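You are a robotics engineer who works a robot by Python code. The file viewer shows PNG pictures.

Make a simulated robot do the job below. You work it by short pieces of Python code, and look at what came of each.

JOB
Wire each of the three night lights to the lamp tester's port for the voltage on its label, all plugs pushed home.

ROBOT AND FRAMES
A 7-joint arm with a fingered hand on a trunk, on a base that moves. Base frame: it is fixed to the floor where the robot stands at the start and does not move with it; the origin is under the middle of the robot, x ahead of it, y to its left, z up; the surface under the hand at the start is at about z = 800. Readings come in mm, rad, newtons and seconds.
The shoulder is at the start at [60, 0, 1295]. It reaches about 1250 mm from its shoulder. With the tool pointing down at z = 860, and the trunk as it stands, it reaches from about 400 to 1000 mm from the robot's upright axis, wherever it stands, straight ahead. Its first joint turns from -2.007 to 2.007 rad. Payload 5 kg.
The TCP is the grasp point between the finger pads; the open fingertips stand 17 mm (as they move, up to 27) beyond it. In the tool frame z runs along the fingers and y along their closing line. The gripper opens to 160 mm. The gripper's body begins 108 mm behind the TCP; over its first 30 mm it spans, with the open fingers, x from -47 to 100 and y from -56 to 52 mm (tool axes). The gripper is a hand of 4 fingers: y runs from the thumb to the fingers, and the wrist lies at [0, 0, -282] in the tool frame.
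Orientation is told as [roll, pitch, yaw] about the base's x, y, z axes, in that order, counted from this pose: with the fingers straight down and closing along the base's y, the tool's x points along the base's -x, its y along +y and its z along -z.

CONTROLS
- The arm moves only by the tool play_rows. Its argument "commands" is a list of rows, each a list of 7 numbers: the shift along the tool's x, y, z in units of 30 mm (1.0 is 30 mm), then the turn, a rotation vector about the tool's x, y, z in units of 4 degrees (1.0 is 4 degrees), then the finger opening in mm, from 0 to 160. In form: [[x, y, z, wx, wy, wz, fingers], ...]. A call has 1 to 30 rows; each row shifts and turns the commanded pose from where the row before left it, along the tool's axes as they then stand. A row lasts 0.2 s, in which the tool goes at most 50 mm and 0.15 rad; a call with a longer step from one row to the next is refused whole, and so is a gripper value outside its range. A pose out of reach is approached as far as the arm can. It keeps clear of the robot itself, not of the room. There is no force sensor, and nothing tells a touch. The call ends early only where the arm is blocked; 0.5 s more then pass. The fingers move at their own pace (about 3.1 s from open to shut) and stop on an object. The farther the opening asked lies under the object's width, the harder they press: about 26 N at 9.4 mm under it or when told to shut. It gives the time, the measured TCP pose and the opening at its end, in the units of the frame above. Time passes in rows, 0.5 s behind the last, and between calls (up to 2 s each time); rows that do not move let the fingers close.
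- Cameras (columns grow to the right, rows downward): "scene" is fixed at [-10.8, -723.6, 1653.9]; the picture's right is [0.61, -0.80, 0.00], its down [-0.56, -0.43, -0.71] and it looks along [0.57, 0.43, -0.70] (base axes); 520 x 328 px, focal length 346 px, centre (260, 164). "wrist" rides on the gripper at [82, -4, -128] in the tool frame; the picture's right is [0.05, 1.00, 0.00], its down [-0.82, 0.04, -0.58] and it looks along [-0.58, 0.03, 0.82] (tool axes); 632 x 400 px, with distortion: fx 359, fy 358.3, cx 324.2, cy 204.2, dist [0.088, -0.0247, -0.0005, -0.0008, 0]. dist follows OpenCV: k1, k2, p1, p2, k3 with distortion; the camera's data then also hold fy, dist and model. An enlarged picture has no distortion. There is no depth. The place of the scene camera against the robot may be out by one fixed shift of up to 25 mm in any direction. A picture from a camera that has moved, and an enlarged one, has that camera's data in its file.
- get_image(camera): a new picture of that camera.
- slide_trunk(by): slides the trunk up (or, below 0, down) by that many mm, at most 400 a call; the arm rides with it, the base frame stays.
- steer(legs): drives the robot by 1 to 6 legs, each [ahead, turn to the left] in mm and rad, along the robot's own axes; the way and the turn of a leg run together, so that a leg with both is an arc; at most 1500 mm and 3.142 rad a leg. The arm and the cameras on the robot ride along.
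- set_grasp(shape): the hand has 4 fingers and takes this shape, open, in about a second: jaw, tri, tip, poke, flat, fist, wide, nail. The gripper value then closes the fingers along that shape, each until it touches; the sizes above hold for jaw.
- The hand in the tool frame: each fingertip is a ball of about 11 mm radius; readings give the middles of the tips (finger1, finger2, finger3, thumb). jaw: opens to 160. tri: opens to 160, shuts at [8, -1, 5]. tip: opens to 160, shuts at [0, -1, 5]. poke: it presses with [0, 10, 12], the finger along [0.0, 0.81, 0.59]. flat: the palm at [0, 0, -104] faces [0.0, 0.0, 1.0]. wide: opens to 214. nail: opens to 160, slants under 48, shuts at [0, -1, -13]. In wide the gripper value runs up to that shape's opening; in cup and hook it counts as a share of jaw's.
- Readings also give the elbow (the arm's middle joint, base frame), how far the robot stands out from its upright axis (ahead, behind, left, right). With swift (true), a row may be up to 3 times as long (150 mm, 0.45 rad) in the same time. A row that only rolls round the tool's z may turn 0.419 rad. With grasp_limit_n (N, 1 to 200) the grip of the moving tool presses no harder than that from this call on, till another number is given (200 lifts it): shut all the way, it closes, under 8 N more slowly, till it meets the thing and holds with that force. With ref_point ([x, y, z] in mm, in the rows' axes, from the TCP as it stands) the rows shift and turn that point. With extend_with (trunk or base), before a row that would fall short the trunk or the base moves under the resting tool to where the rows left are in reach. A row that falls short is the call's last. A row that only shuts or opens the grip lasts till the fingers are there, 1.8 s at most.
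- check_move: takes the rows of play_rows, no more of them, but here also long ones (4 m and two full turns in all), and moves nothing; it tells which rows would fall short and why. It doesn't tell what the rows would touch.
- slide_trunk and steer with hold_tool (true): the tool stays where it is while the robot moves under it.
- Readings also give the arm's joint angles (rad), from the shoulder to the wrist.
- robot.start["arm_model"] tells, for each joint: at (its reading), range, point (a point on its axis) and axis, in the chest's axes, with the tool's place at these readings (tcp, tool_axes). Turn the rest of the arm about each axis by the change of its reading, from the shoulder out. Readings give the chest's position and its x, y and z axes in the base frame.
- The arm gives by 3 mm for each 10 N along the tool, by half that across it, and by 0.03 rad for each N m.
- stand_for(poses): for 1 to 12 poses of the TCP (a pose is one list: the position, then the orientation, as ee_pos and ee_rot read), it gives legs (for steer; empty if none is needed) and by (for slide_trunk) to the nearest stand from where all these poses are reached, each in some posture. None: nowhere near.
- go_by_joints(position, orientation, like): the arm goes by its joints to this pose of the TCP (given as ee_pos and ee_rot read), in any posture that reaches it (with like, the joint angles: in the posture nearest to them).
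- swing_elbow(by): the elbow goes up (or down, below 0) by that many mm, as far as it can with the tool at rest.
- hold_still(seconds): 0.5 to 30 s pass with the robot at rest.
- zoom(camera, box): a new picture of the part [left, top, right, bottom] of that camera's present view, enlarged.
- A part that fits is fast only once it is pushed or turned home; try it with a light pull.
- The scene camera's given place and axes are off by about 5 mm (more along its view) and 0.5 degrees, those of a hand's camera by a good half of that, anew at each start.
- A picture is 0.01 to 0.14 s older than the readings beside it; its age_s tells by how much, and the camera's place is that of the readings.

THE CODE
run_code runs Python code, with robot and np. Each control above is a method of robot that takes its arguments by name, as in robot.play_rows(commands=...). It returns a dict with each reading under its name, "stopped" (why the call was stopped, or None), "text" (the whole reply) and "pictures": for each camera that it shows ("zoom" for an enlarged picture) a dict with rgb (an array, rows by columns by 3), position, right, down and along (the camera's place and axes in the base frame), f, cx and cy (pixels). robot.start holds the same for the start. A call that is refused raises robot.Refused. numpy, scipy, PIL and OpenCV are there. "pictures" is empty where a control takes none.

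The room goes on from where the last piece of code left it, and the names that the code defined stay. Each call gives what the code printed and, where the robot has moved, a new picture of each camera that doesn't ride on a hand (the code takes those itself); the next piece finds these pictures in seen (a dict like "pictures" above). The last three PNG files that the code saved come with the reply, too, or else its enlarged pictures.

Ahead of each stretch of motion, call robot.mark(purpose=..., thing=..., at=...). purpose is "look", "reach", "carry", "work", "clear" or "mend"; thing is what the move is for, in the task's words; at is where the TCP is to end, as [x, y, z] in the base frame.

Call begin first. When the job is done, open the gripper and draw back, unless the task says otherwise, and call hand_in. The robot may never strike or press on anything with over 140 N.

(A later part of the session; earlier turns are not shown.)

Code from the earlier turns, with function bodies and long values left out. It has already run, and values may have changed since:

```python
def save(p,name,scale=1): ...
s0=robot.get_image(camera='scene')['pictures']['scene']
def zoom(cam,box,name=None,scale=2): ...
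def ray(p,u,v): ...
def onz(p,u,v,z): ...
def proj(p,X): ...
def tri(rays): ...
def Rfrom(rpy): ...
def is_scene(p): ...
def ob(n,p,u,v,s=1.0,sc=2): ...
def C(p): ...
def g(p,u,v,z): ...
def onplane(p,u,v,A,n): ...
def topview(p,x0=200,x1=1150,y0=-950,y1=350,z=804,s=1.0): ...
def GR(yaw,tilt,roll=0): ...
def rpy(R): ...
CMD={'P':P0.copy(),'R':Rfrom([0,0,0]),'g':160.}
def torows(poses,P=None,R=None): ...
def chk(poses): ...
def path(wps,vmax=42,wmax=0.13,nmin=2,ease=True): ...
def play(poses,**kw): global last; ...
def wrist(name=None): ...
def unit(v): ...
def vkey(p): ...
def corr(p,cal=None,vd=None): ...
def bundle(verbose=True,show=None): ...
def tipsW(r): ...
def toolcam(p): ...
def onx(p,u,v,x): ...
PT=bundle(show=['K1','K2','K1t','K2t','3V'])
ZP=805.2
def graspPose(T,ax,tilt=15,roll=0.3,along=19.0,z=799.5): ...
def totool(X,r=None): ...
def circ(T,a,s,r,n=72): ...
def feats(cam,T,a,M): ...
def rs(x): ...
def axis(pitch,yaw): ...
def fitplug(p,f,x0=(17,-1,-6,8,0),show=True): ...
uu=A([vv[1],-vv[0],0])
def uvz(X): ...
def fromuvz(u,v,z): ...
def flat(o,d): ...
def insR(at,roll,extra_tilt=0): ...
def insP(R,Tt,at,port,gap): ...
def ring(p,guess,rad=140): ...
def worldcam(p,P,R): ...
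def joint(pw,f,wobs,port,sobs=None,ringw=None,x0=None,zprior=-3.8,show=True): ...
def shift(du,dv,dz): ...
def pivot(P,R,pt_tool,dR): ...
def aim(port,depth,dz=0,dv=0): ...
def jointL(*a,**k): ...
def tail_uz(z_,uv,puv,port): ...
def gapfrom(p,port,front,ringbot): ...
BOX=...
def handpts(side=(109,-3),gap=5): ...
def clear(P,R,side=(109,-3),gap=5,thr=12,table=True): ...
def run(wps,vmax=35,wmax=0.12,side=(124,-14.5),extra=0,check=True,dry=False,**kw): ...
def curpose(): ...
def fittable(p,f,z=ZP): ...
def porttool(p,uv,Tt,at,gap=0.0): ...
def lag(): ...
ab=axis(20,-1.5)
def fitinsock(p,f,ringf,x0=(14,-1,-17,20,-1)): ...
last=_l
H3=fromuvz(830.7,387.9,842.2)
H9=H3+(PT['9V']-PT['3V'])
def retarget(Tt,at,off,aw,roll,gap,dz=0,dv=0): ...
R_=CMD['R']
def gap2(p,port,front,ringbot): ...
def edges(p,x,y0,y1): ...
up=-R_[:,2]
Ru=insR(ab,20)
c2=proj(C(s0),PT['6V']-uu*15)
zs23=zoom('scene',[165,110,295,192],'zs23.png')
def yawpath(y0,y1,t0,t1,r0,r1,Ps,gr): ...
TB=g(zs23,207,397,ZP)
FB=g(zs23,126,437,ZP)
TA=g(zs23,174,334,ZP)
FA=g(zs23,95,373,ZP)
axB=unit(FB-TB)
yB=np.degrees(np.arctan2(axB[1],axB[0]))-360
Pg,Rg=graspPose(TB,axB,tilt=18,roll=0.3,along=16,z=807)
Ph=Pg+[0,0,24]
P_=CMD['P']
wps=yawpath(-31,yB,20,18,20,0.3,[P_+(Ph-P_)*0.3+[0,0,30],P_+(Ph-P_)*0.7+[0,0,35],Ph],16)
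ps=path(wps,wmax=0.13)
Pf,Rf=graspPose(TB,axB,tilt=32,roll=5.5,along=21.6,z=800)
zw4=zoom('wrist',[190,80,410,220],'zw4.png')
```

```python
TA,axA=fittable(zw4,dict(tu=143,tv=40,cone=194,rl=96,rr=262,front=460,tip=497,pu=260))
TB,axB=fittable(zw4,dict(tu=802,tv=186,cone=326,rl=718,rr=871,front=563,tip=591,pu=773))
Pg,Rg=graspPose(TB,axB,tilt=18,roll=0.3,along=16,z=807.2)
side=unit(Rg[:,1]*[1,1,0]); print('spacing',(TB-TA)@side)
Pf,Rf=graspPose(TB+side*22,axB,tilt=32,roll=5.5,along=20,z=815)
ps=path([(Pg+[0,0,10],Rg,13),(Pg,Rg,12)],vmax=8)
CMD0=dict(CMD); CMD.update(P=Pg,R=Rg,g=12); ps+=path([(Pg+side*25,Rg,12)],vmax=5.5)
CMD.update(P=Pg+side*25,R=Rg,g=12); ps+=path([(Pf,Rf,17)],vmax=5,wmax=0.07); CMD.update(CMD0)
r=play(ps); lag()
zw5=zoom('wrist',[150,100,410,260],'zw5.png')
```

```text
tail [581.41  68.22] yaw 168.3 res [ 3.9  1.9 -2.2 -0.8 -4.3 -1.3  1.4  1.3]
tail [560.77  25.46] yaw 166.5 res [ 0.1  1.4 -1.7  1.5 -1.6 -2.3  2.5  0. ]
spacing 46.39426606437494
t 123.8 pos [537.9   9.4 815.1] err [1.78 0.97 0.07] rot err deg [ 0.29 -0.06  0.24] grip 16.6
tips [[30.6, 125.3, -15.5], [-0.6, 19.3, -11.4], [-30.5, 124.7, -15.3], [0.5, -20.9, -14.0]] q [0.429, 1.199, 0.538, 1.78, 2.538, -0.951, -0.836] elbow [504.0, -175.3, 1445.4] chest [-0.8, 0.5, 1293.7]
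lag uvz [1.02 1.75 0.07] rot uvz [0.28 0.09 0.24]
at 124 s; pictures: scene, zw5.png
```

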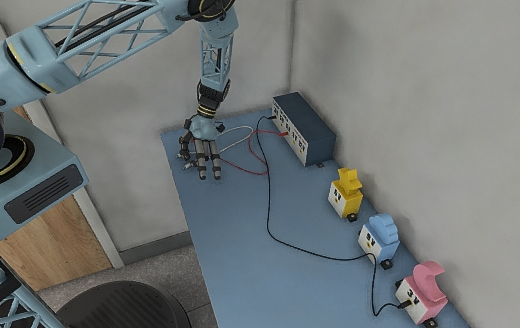

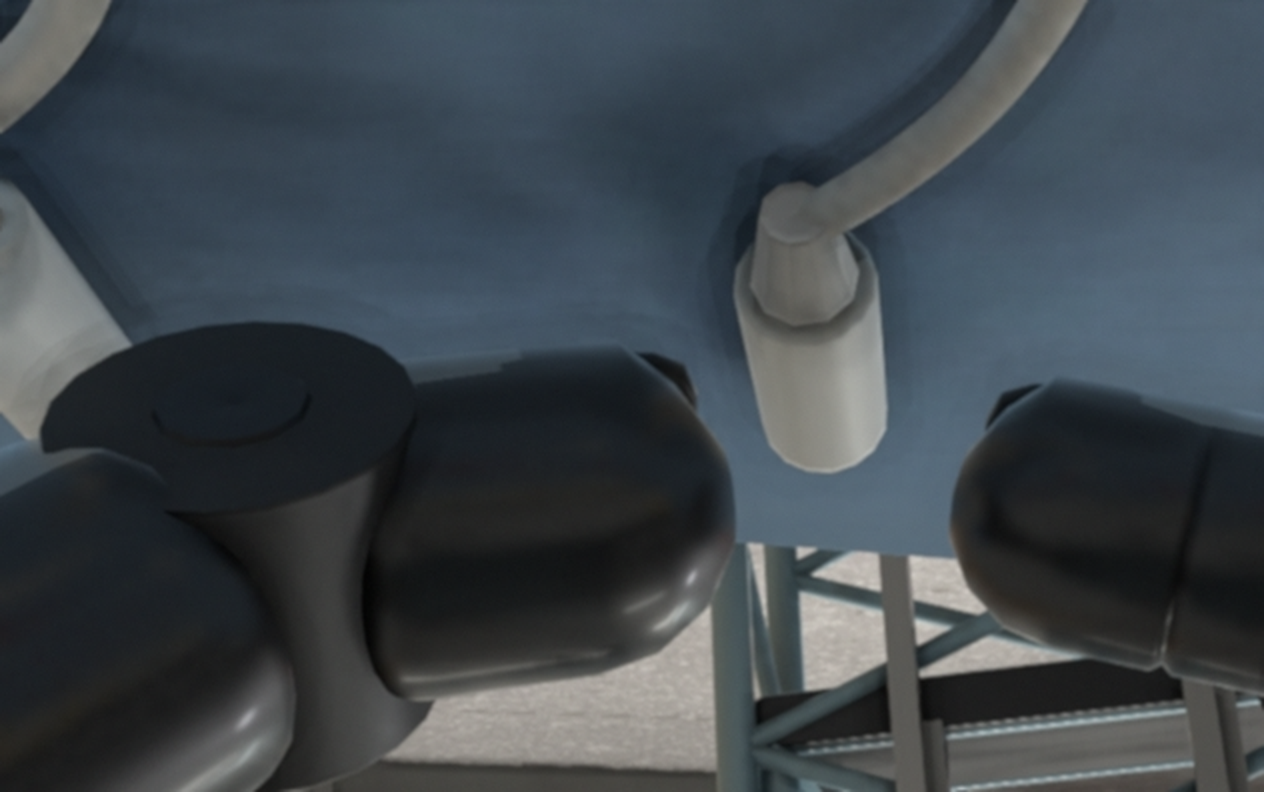

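```python
TB,axB=fittable(zw5,dict(tu=791,tv=212,cone=326,rl=735,rr=879,front=474,pu=829))
print('spacing',(TB-TA)@side)
Pg,Rg=graspPose(TB,axB,tilt=32,roll=5.5,along=20.8,z=800.0)
ps=path([(Pg+[0,0,10],Rg,15),(Pg,Rg,15)],vmax=5,wmax=0.06)
r=play(ps+[(Pg,Rg,0)]*4,grasp_limit_n=6); lag()
print(tipsW(r))
zw6=zoom('wrist',[270,140,380,270],'zw6.png')
```

```text
tail [557.08   8.68] yaw 172.8 res [ 3.9  1.9  1.3 -1.9 -3.2 -5.   1.1]
spacing 63.56710299939763
t 126.5 pos [537.1  12.7 802.4] err [0.69 1.71 2.37] rot err deg [-0.31 -0.09  0.12] grip 5.5
tips [[29.9, 120.1, -10.3], [-0.1, 12.2, -11.7], [-29.7, 107.4, -2.4], [0.3, -16.9, -15.3]] q [0.389, 1.223, 0.529, 1.761, 2.482, -0.972, -0.869] elbow [515.6, -163.5, 1430.6] chest [-1.3, 0.3, 1293.7]
lag uvz [-0.29  1.82  2.37] rot uvz [-0.22 -0.24  0.12]
[[ 552.84 -110.38  807.53]
 [ 541.77    0.9   813.57]
 [ 500.35  -88.6   830.88]
 [ 547.61   29.64  813.46]]
at 126 s; pictures: scene, zw6.png
```

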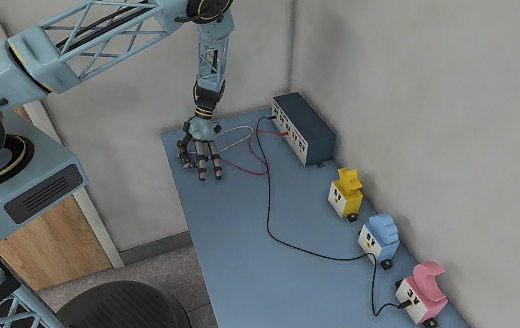

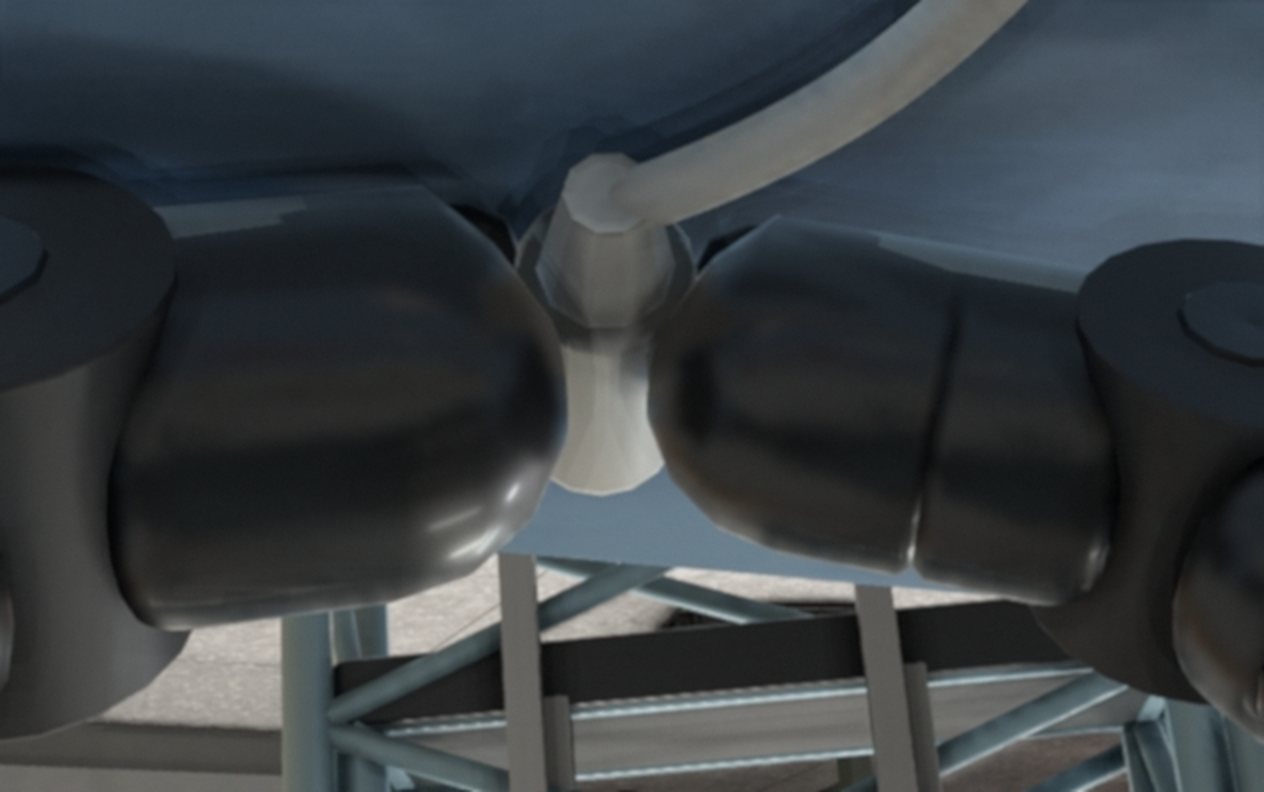

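```python
fitplug(zw6,dict(tu=606,tv=193,cone=330,rl=516,rr=696,front=494,pu=600),x0=(17,-1,-14,30,0))
robot.mark(purpose='carry',thing='white cable plug',at=[815,-228,842])
r=play([(Pg+[0,0,h],Rg,0) for h in (4,10,18,26,34)])
zw7=zoom('wrist',[270,130,380,260],'zw7.png')
```

```text
tail [ 14.35  -2.42 -10.94] pitch 30.6 yaw 1.8 tip [-24.94  -0.96  12.29] res [ 1.1 -0.4  0.5 -0.8 -0.7 -0.1  0.4  0.3] sd [0.71 0.09 1.17 0.47 0.26]
t 127.9 pos [538.4  10.6 835.8] err [ 1.99 -0.39  1.77] rot err deg [ 0.31  0.08 -0.07] grip 3.9
tips [[30.4, 107.9, -1.9], [-0.8, 10.3, -11.3], [-30.2, 107.7, -1.6], [0.2, -15.7, -13.5]] q [0.415, 1.173, 0.56, 1.796, 2.498, -0.998, -0.874] elbow [503.2, -170.1, 1454.3] chest [-0.8, 0.4, 1293.7]
at 128 s; pictures: scene, zw7.png
```

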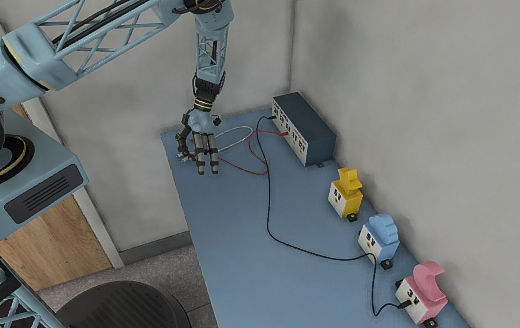

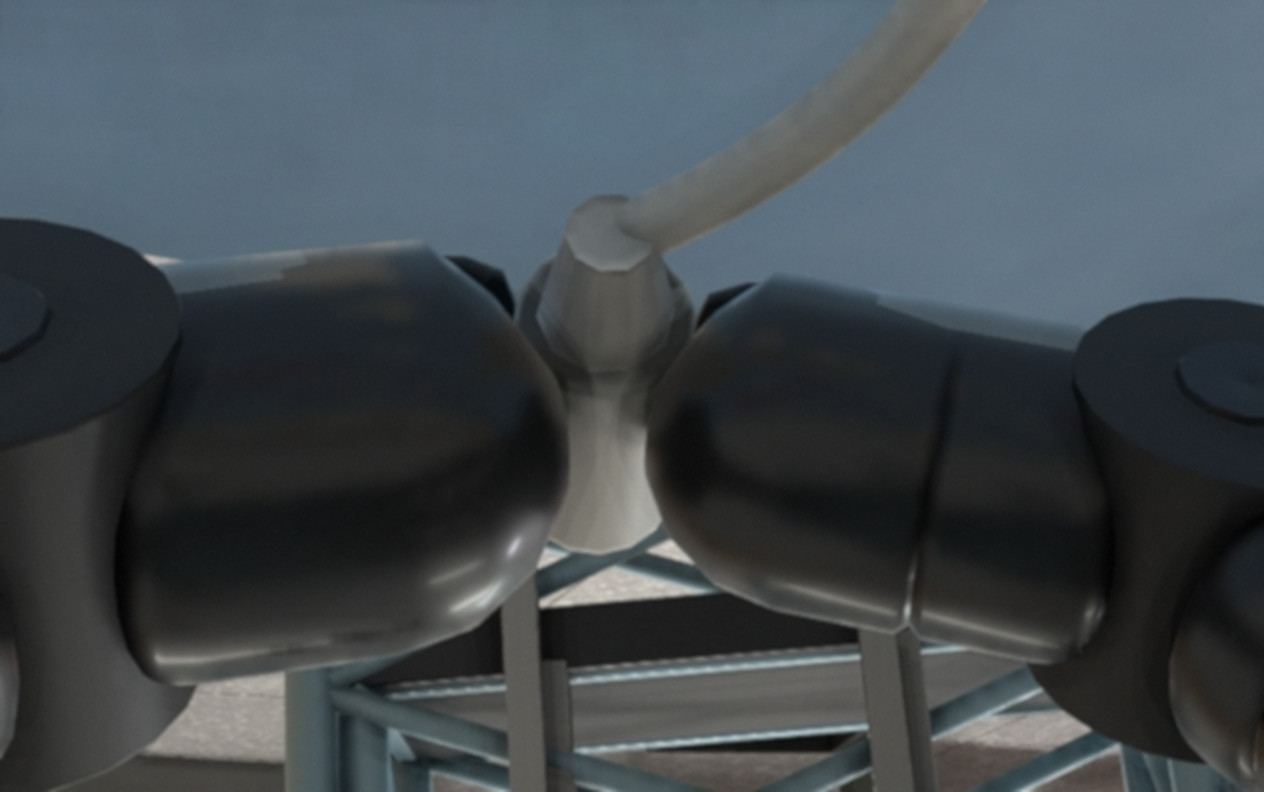

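```python
Tt,at=fitplug(zw7,dict(tu=606,tv=233,cone=374,rl=516,rr=696,front=555,pu=600),x0=(17,-1,-10,25,0))
BOX['redplug']=([790,272,834],[830,286,848])
for ro in (48,52,55):
    R=insR(at,ro); P=insP(R,Tt,at,H9,-11)
    print(ro,clear(P,R,side=(94,5),thr=12))
Ri=insR(at,52); Pi=insP(Ri,Tt,at,H9,18)
y0=np.degrees(np.arctan2(axB[1],axB[0]))-360
wps=[(fromuvz(520,265,878),GR(y0+50,30,8),0),(fromuvz(610,225,885),GR(y0+105,28,18),0),(fromuvz(715,205,875),GR(-33,27,42),0),(Pi,Ri,0)]
run(wps,vmax=28,wmax=0.125,side=(100,2),dry=True)
```

```text
tail [ 15.61  -2.49 -10.61] pitch 28.4 yaw 1.9 tip [-24.55  -0.97  11.07] res [ 1.1 -0.8  1.1 -1.3 -0.2 -0.2  0.4  1.2] sd [0.68 0.09 1.15 0.49 0.25]
48 [('f3', 'tester', -0.9), ('f2', 'tester', 9.8), ('th', 'tester', 9.4), ('th', 'table', 11.8)]
52 [('f3', 'tester', 2.9), ('f2', 'tester', 9.8), ('th', 'tester', 9.4), ('th', 'table', 6.7)]
55 [('f3', 'tester', 5.5), ('f2', 'tester', 9.8), ('th', 'tester', 9.4), ('th', 'table', 3.0)]
26 rows; near: {('th', 'table'): 6.7}
every row is in reach
fingertips at the last pose, as now bent (base frame): [[809.0, -134.0, 922.0], [786.0, -210.0, 857.0], [842.0, -181.0, 939.0], [774.0, -225.0, 837.0]]
at 128 s; pictures: scene
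```

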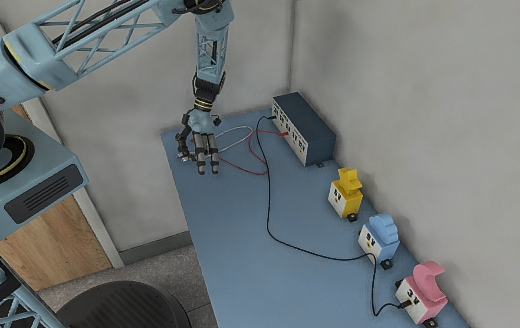

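```python
r=run(wps,vmax=28,wmax=0.125,side=(100,2),extra=1,grasp_limit_n=16); lag()
zw8=zoom('wrist',[270,130,380,260],'zw8.png')
ww=wrist('ww.png')
```

```text
26 rows; near: {('th', 'table'): 6.7}
t 134.1 pos [ 790.3 -212.6  842.6] err [0.86 0.39 0.15] rot err deg [0.3  0.25 0.24] grip 2.1
tips [[30.8, 94.1, 4.4], [-0.8, 10.3, -11.3], [-29.9, 94.2, 5.3], [0.2, -15.7, -13.5]] q [1.244, 1.525, 0.892, 1.782, -0.742, -0.136, -1.187] elbow [251.4, -462.9, 1288.6] chest [-0.8, 0.2, 1293.2]
lag uvz [0.54 0.78 0.15] rot uvz [0.13 0.37 0.24]
at 134 s; pictures: scene, zw8.png, ww.png
```

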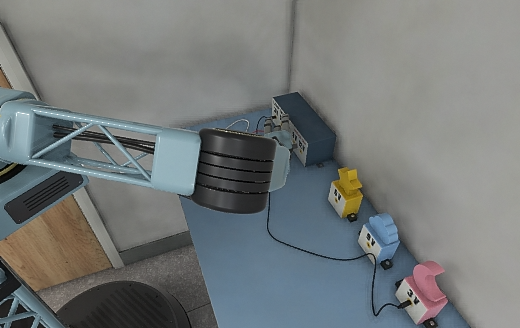

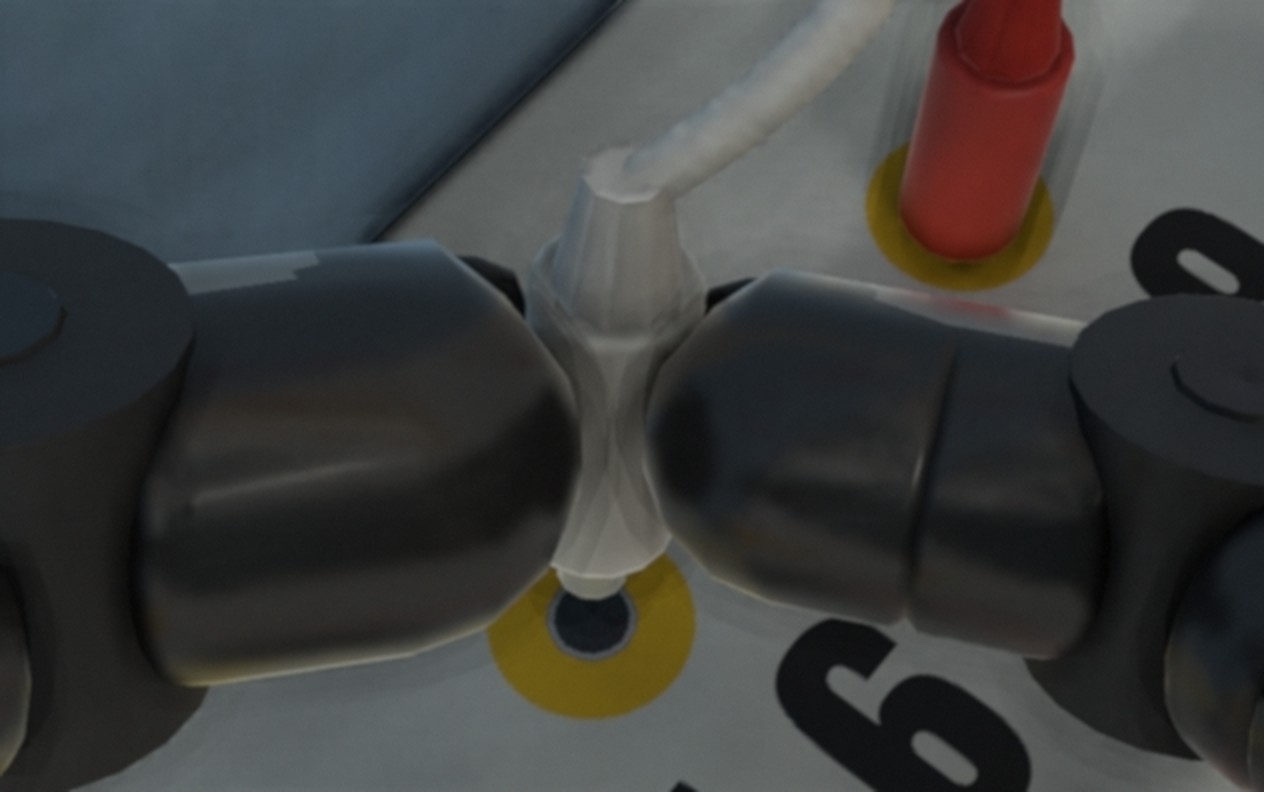

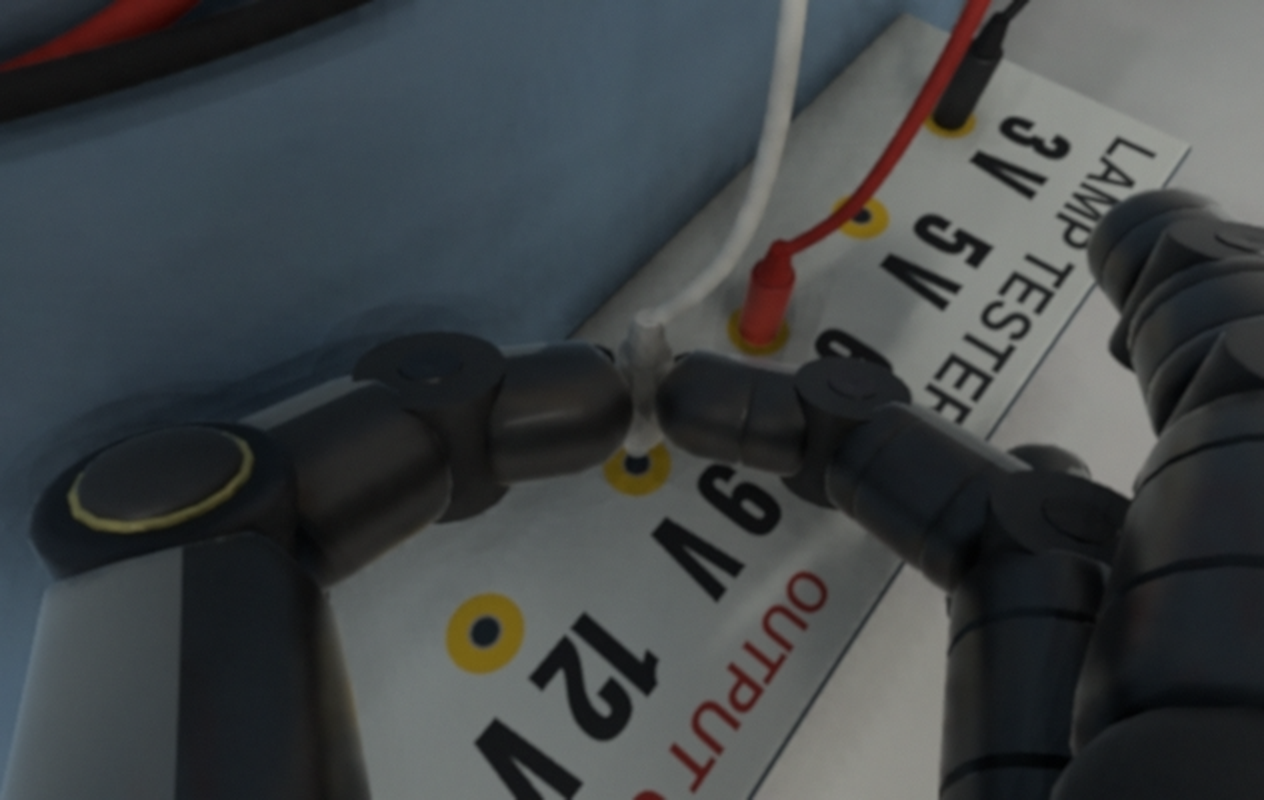

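```python
H12=H3+(PT['12V']-PT['3V'])
print(ring(ww,(485,632),52))
fw=dict(tu=621,tv=174,cone=334,rl=527,rr=707,front=578,tip=600,pu=591)
wob=[(zw8,H9,(592.5,620.5)),(ww,H12,(485.3,632))]
Tt,at,off,aw=joint(zw8,fw,wob,H9,ringw=(zw8,208,17.87),x0=(18,-1.5,-9,20,0),zprior=-2.0)
Pn,Rn=retarget(Tt,at,off,aw,55,2.5)
print(clear(Pn+uu*14,Rn,side=(94,5),thr=9))
```

```text
[(485.1, 633.8, 71.8, 82.5), (485.4, 631.9, 34.3, 38.6)]
dpose [ 0.91 -0.08  0.43] [-0.04  0.01  0.01] tail [18.19 -1.63 -8.05] pitch 18.1 yaw 0.0
res [ 1.3  0.7 -0.6 -1.2 -0.6 -0.9  0.8  0.5 -0.4 -0.1 -0.   0.2  0.2 -0.7  0.6 -0.5  0.4 -0.2  0.1  0. ]
tip-port (u,v,z) [-18.56  -3.63   2.79] axis dev deg (v,z) [-9.    4.55]
[('palm', 'tester', 0.5), ('f3', 'tester', 2.7), ('f2', 'tester', 8.1), ('th', 'tester', 6.5), ('th', 'table', 3.6)]
at 134 s; pictures: none, as the robot has not moved
```

```python
robot.mark(purpose='work',thing='white plug into tester 9 V port',at=[float(x) for x in Pn+uu*12])
r=run([(Pn,Rn,0)],vmax=4.5,wmax=0.05,side=(94,5),grasp_limit_n=22); lag()
zw9=zoom('wrist',[270,130,380,260],'zw9.png'); ww2=wrist()
zw10=zoom('wrist',[295,200,350,245],'zw10.png')
print(ring(ww2,proj(C(ww2),PT['12V'])*2,55),'f3 tip',uvz(tipsW(last)[2]))
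```

```text
6 rows; near: {('f3', 'tester'): 2.7, ('th', 'table'): 3.6}
t 135.6 pos [ 803.2 -220.9  841.5] err [ 0.92  0.3  -0.34] rot err deg [0.35 0.16 0.05] grip 1.0
tips [[30.8, 94.1, 4.4], [-0.2, 11.0, -9.8], [-29.9, 94.2, 5.3], [-0.2, -14.4, -13.8]] q [1.346, 1.747, 1.14, 1.611, -0.819, 0.304, -1.318] elbow [207.1, -466.3, 1186.1] chest [-0.9, -0.0, 1293.3]
lag uvz [ 0.63  0.73 -0.34] rot uvz [0.22 0.32 0.05]
[(478.3, 643.2, 82.8, 96.7), (478.5, 640.7, 39.2, 46.2)] f3 tip [832.19 275.82 921.26]
at 136 s; pictures: scene, zw9.png, zw10.png
```

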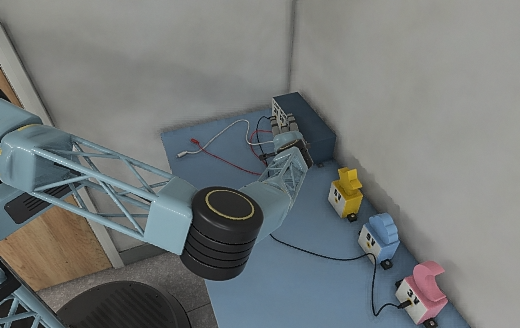

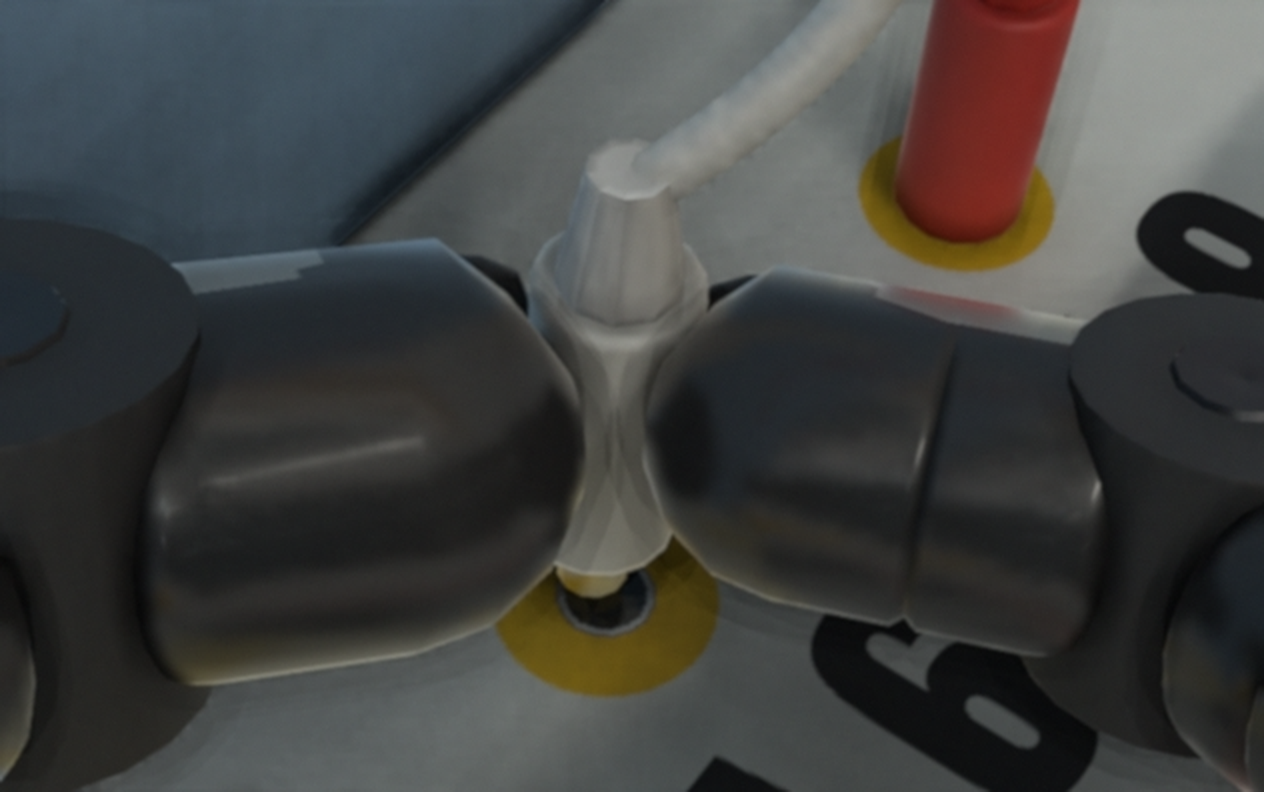

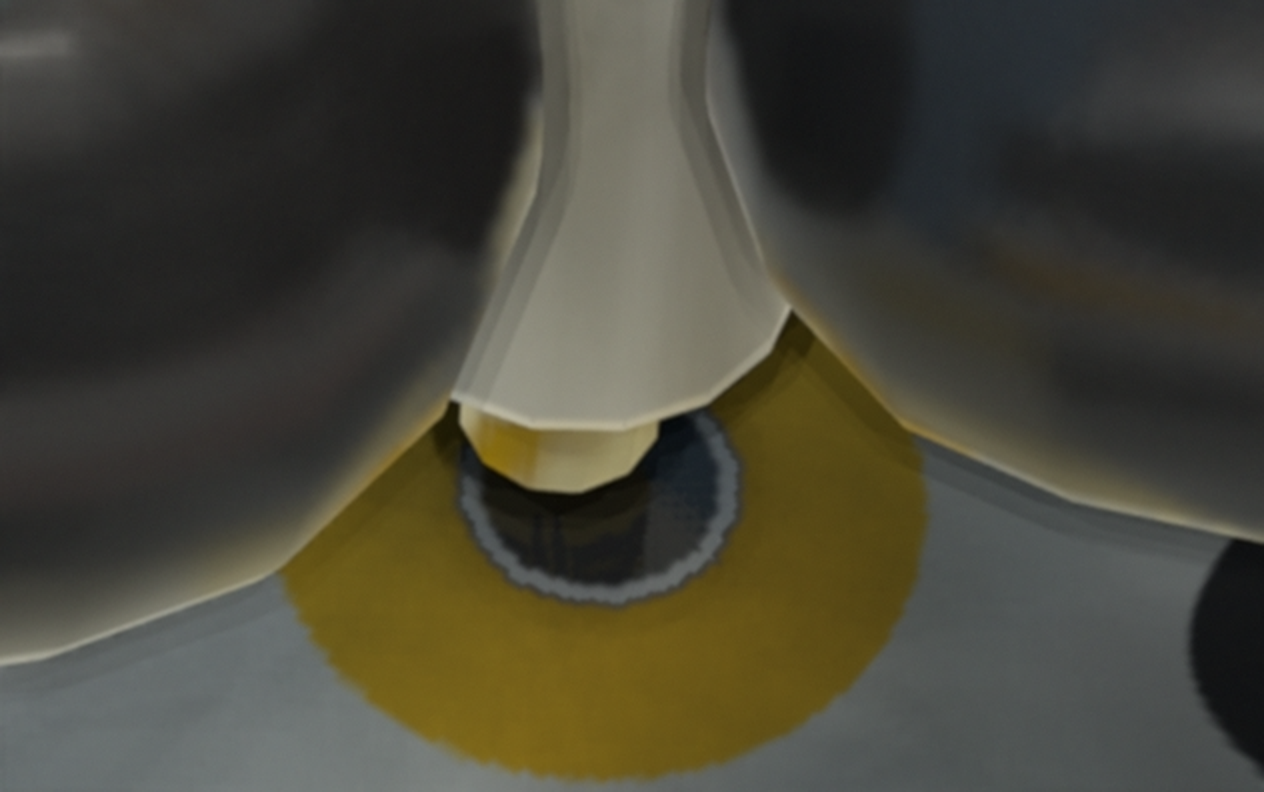

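```python
fw=dict(tu=626,tv=169,cone=328,rl=529,rr=709,front=575,tip=598,pu=592)
wob=[(zw10,H9,(599,484)),(ww2,H12,(478.5,640.8))]
Tt,at,off,aw=joint(zw9,fw,wob,H9,x0=(18,-1.5,-9,20,0),zprior=-2.0)
R_=CMD['R']; gp=-off[0]; cv,cz=-off[1],-off[2]+0.4
r=play([(shift(0.3,cv*0.7,cz*0.7),R_,0),(shift(gp-0.7,cv,cz),R_,0),(shift(gp+1,cv,cz),R_,0),(shift(gp+3,cv,cz+0.2),R_,0),(shift(gp+5,cv,cz+0.4),R_,0),(shift(gp+7,cv,cz+0.6),R_,0)],grasp_limit_n=200); lag()
zw11=zoom('wrist',[270,130,380,260],'zw11.png'); ww3=wrist()
print(ring(ww3,proj(C(ww3),PT['12V'])*2,58))
```

```text
dpose [ 1.22 -1.09 -0.01] [ 0.04 -0.02 -0.04] tail [18.46 -1.42 -7.81] pitch 17.8 yaw -0.2
res [ 0.7  0.4 -0.2 -0.8 -0.2 -0.9  0.7  0.3 -0.2 -0.   0.4 -0.1 -0.5  0.4 -1.3 -0.   0.2 -0.1 -0.2]
tip-port (u,v,z) [-2.36 -1.05 -0.7 ] axis dev deg (v,z) [-0.59  0.01]
t 137.1 pos [ 809.5 -222.8  841.8] err [-1.33  2.33 -1.75] rot err deg [0.6  0.32 0.06] grip 0.9
tips [[29.2, 94.4, 4.9], [0.5, 10.5, -11.1], [-30.8, 94.3, 4.1], [-0.2, -14.4, -13.8]] q [1.335, 1.751, 1.147, 1.595, -0.813, 0.316, -1.319] elbow [213.1, -463.5, 1188.1] chest [-1.2, 0.2, 1293.2]
lag uvz [-2.35  1.31 -1.75] rot uvz [0.35 0.58 0.06]
[(464.9, 640.3, 84.9, 101.4), (464.9, 637.7, 40.6, 47.9)]
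at 137 s; pictures: scene, zw11.png
```

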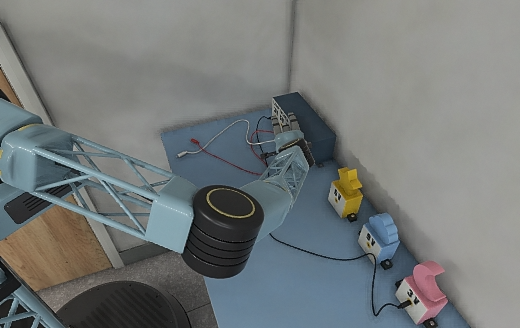

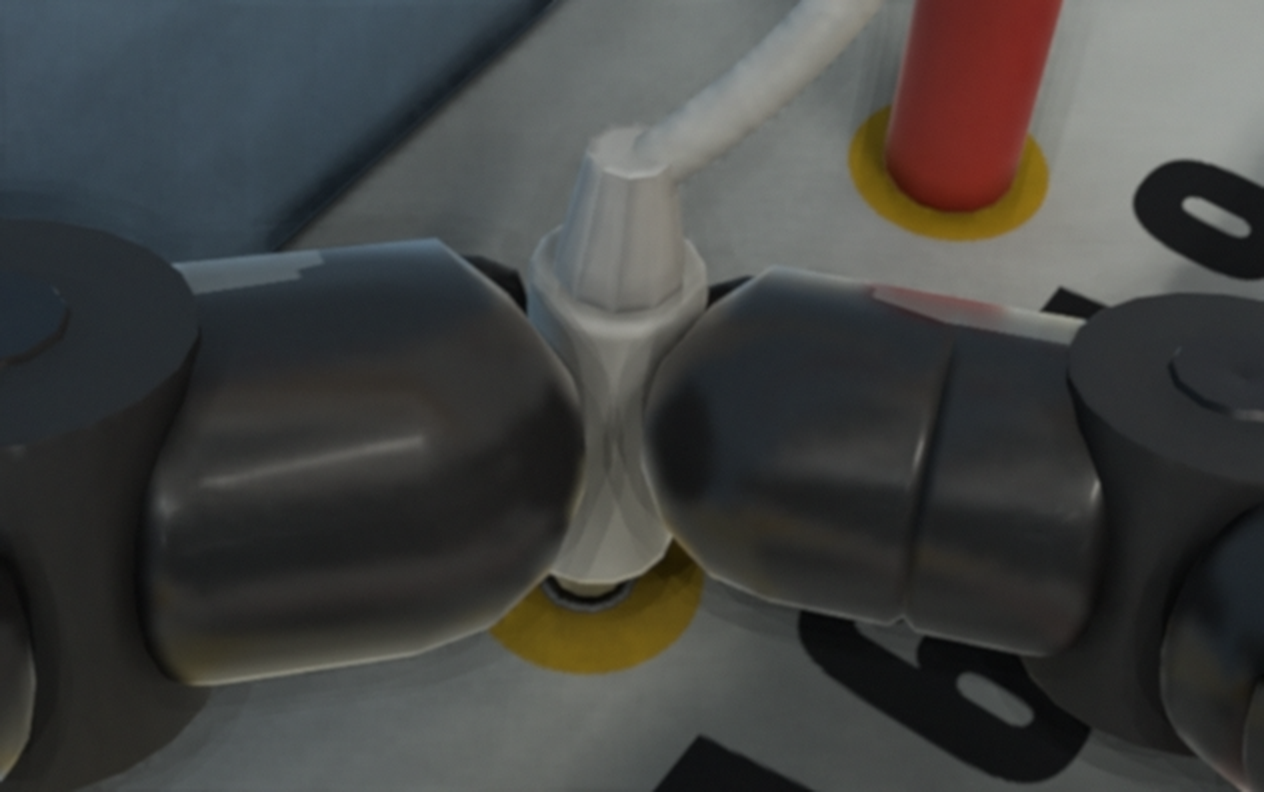

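```python
fw=dict(tu=626,tv=151,cone=312,rl=529,rr=707,front=584,pu=590)
wob=[(zw11,H9,(588,571)),(ww3,H12,(464.9,637.8))]
Tt,at,off,aw=joint(zw11,fw,wob,H9,x0=(18,-1.5,-9,20,0),zprior=-2.0)
print(gap2(zw11,H9,584,674)+0.52)
```

```text
dpose [-0.84 -0.19 -0.61] [-0.01  0.02  0.01] tail [18.65 -1.45 -5.73] pitch 12.9 yaw -0.3
res [ 0.5  0.  -0.  -0.8  0.1  0.   0.2  0.4 -0.  -0.2 -0.1  0.4 -0.7  0.2 -0.5 -0.1  0.1  0.1]
tip-port (u,v,z) [ 3.72 -0.42  0.61] axis dev deg (v,z) [-4.66  2.56]
7.6
at 137 s; pictures: none, as the robot has not moved
```

```python
r=play([(shift(-0.7,-1.1,0.7),R_,0),(shift(-0.7,-2.2,1.3),R_,0),(shift(1,-2.3,1.4),R_,0),(shift(2.7,-2.4,1.5),R_,0),(shift(4.4,-2.4,1.6),R_,0)]); lag()
zw12=zoom('wrist',[270,130,380,260],'zw12.png'); ww4=wrist()
print(ring(ww4,proj(C(ww4),PT['12V'])*2,60))
```

```text
t 138.6 pos [ 810.1 -226.   843.2] err [-3.26  3.46 -1.95] rot err deg [0.19 0.24 0.13] grip 0.5
tips [[29.2, 94.4, 4.9], [0.5, 10.5, -11.1], [-30.8, 94.3, 4.1], [-0.2, -14.4, -13.8]] q [1.335, 1.751, 1.152, 1.585, -0.812, 0.326, -1.325] elbow [211.5, -465.4, 1187.5] chest [-1.2, 0.2, 1293.2]
lag uvz [-4.58  1.28 -1.95] rot uvz [0.04 0.31 0.13]
[(463.4, 614.9, 84.7, 99.8), (462.9, 612.2, 40.4, 47.8)]
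at 139 s; pictures: scene, zw12.png
```

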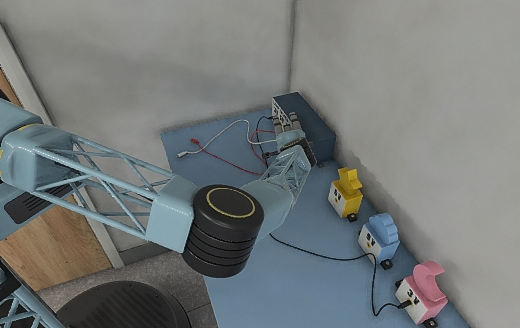

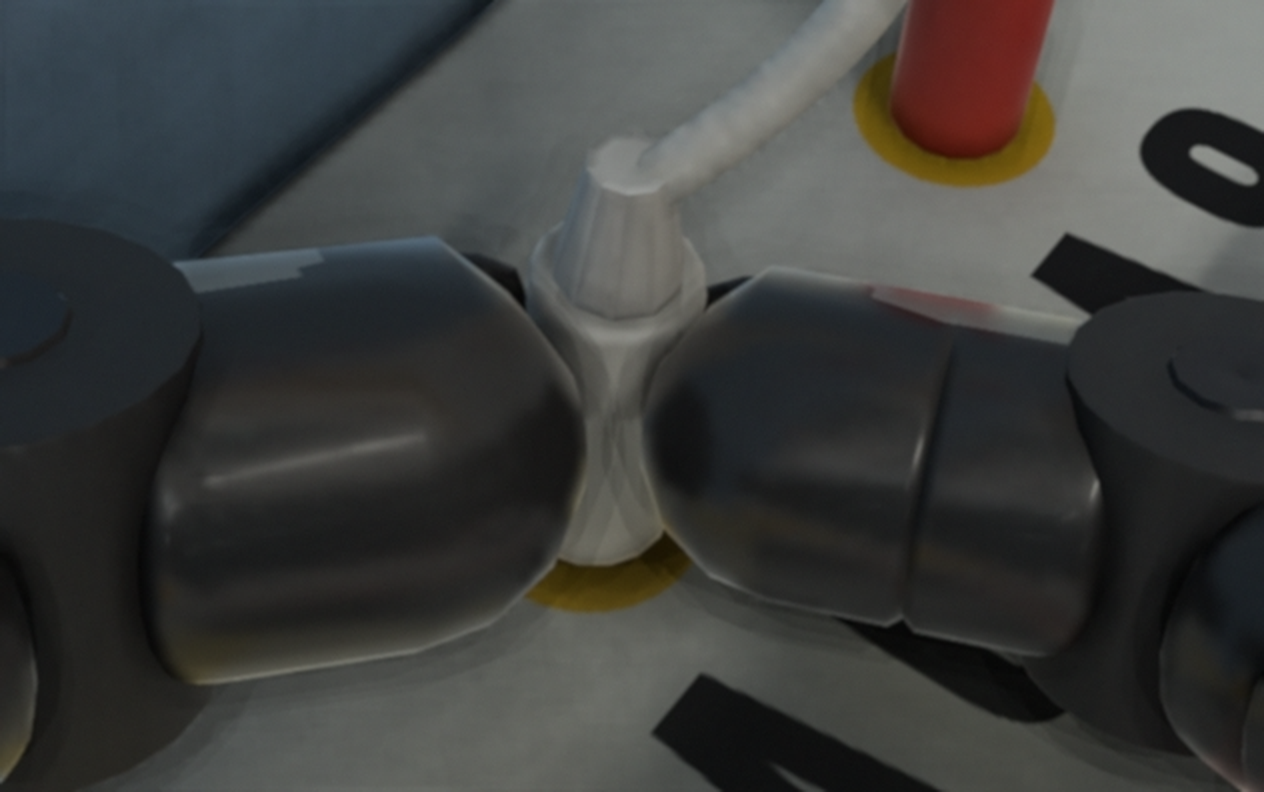

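```python
fw=dict(tu=626,tv=166,cone=321,rl=529,rr=707,front=566,pu=598)
wob=[(ww4,H12,(462.9,612.3))]
joint(zw12,fw,wob,H9,x0=(18,-1.5,-9,20,0),zprior=-2.0)
zw13=zoom('wrist',[295,195,350,240],'zw13.png')
print(gap2(zw12,H9,566,612)+0.52)
zw14=zoom('wrist',[200,120,420,340],'zw14.png')
```

```text
dpose [ 0.03 -0.4  -0.1 ] [ 0. -0. -0.] tail [18.26 -1.51 -6.86] pitch 18.0 yaw 0.4
res [-0.2 -0.4  0.5 -0.4  0.6 -0.  -0.1  0.8 -0.1  0.  -0.1 -0.3 -0.1  0.  -0.  -0. ]
tip-port (u,v,z) [ 8.09 -0.3   1.48] axis dev deg (v,z) [0.07 0.42]
1.53
at 139 s; pictures: zw13.png, zw14.png
```

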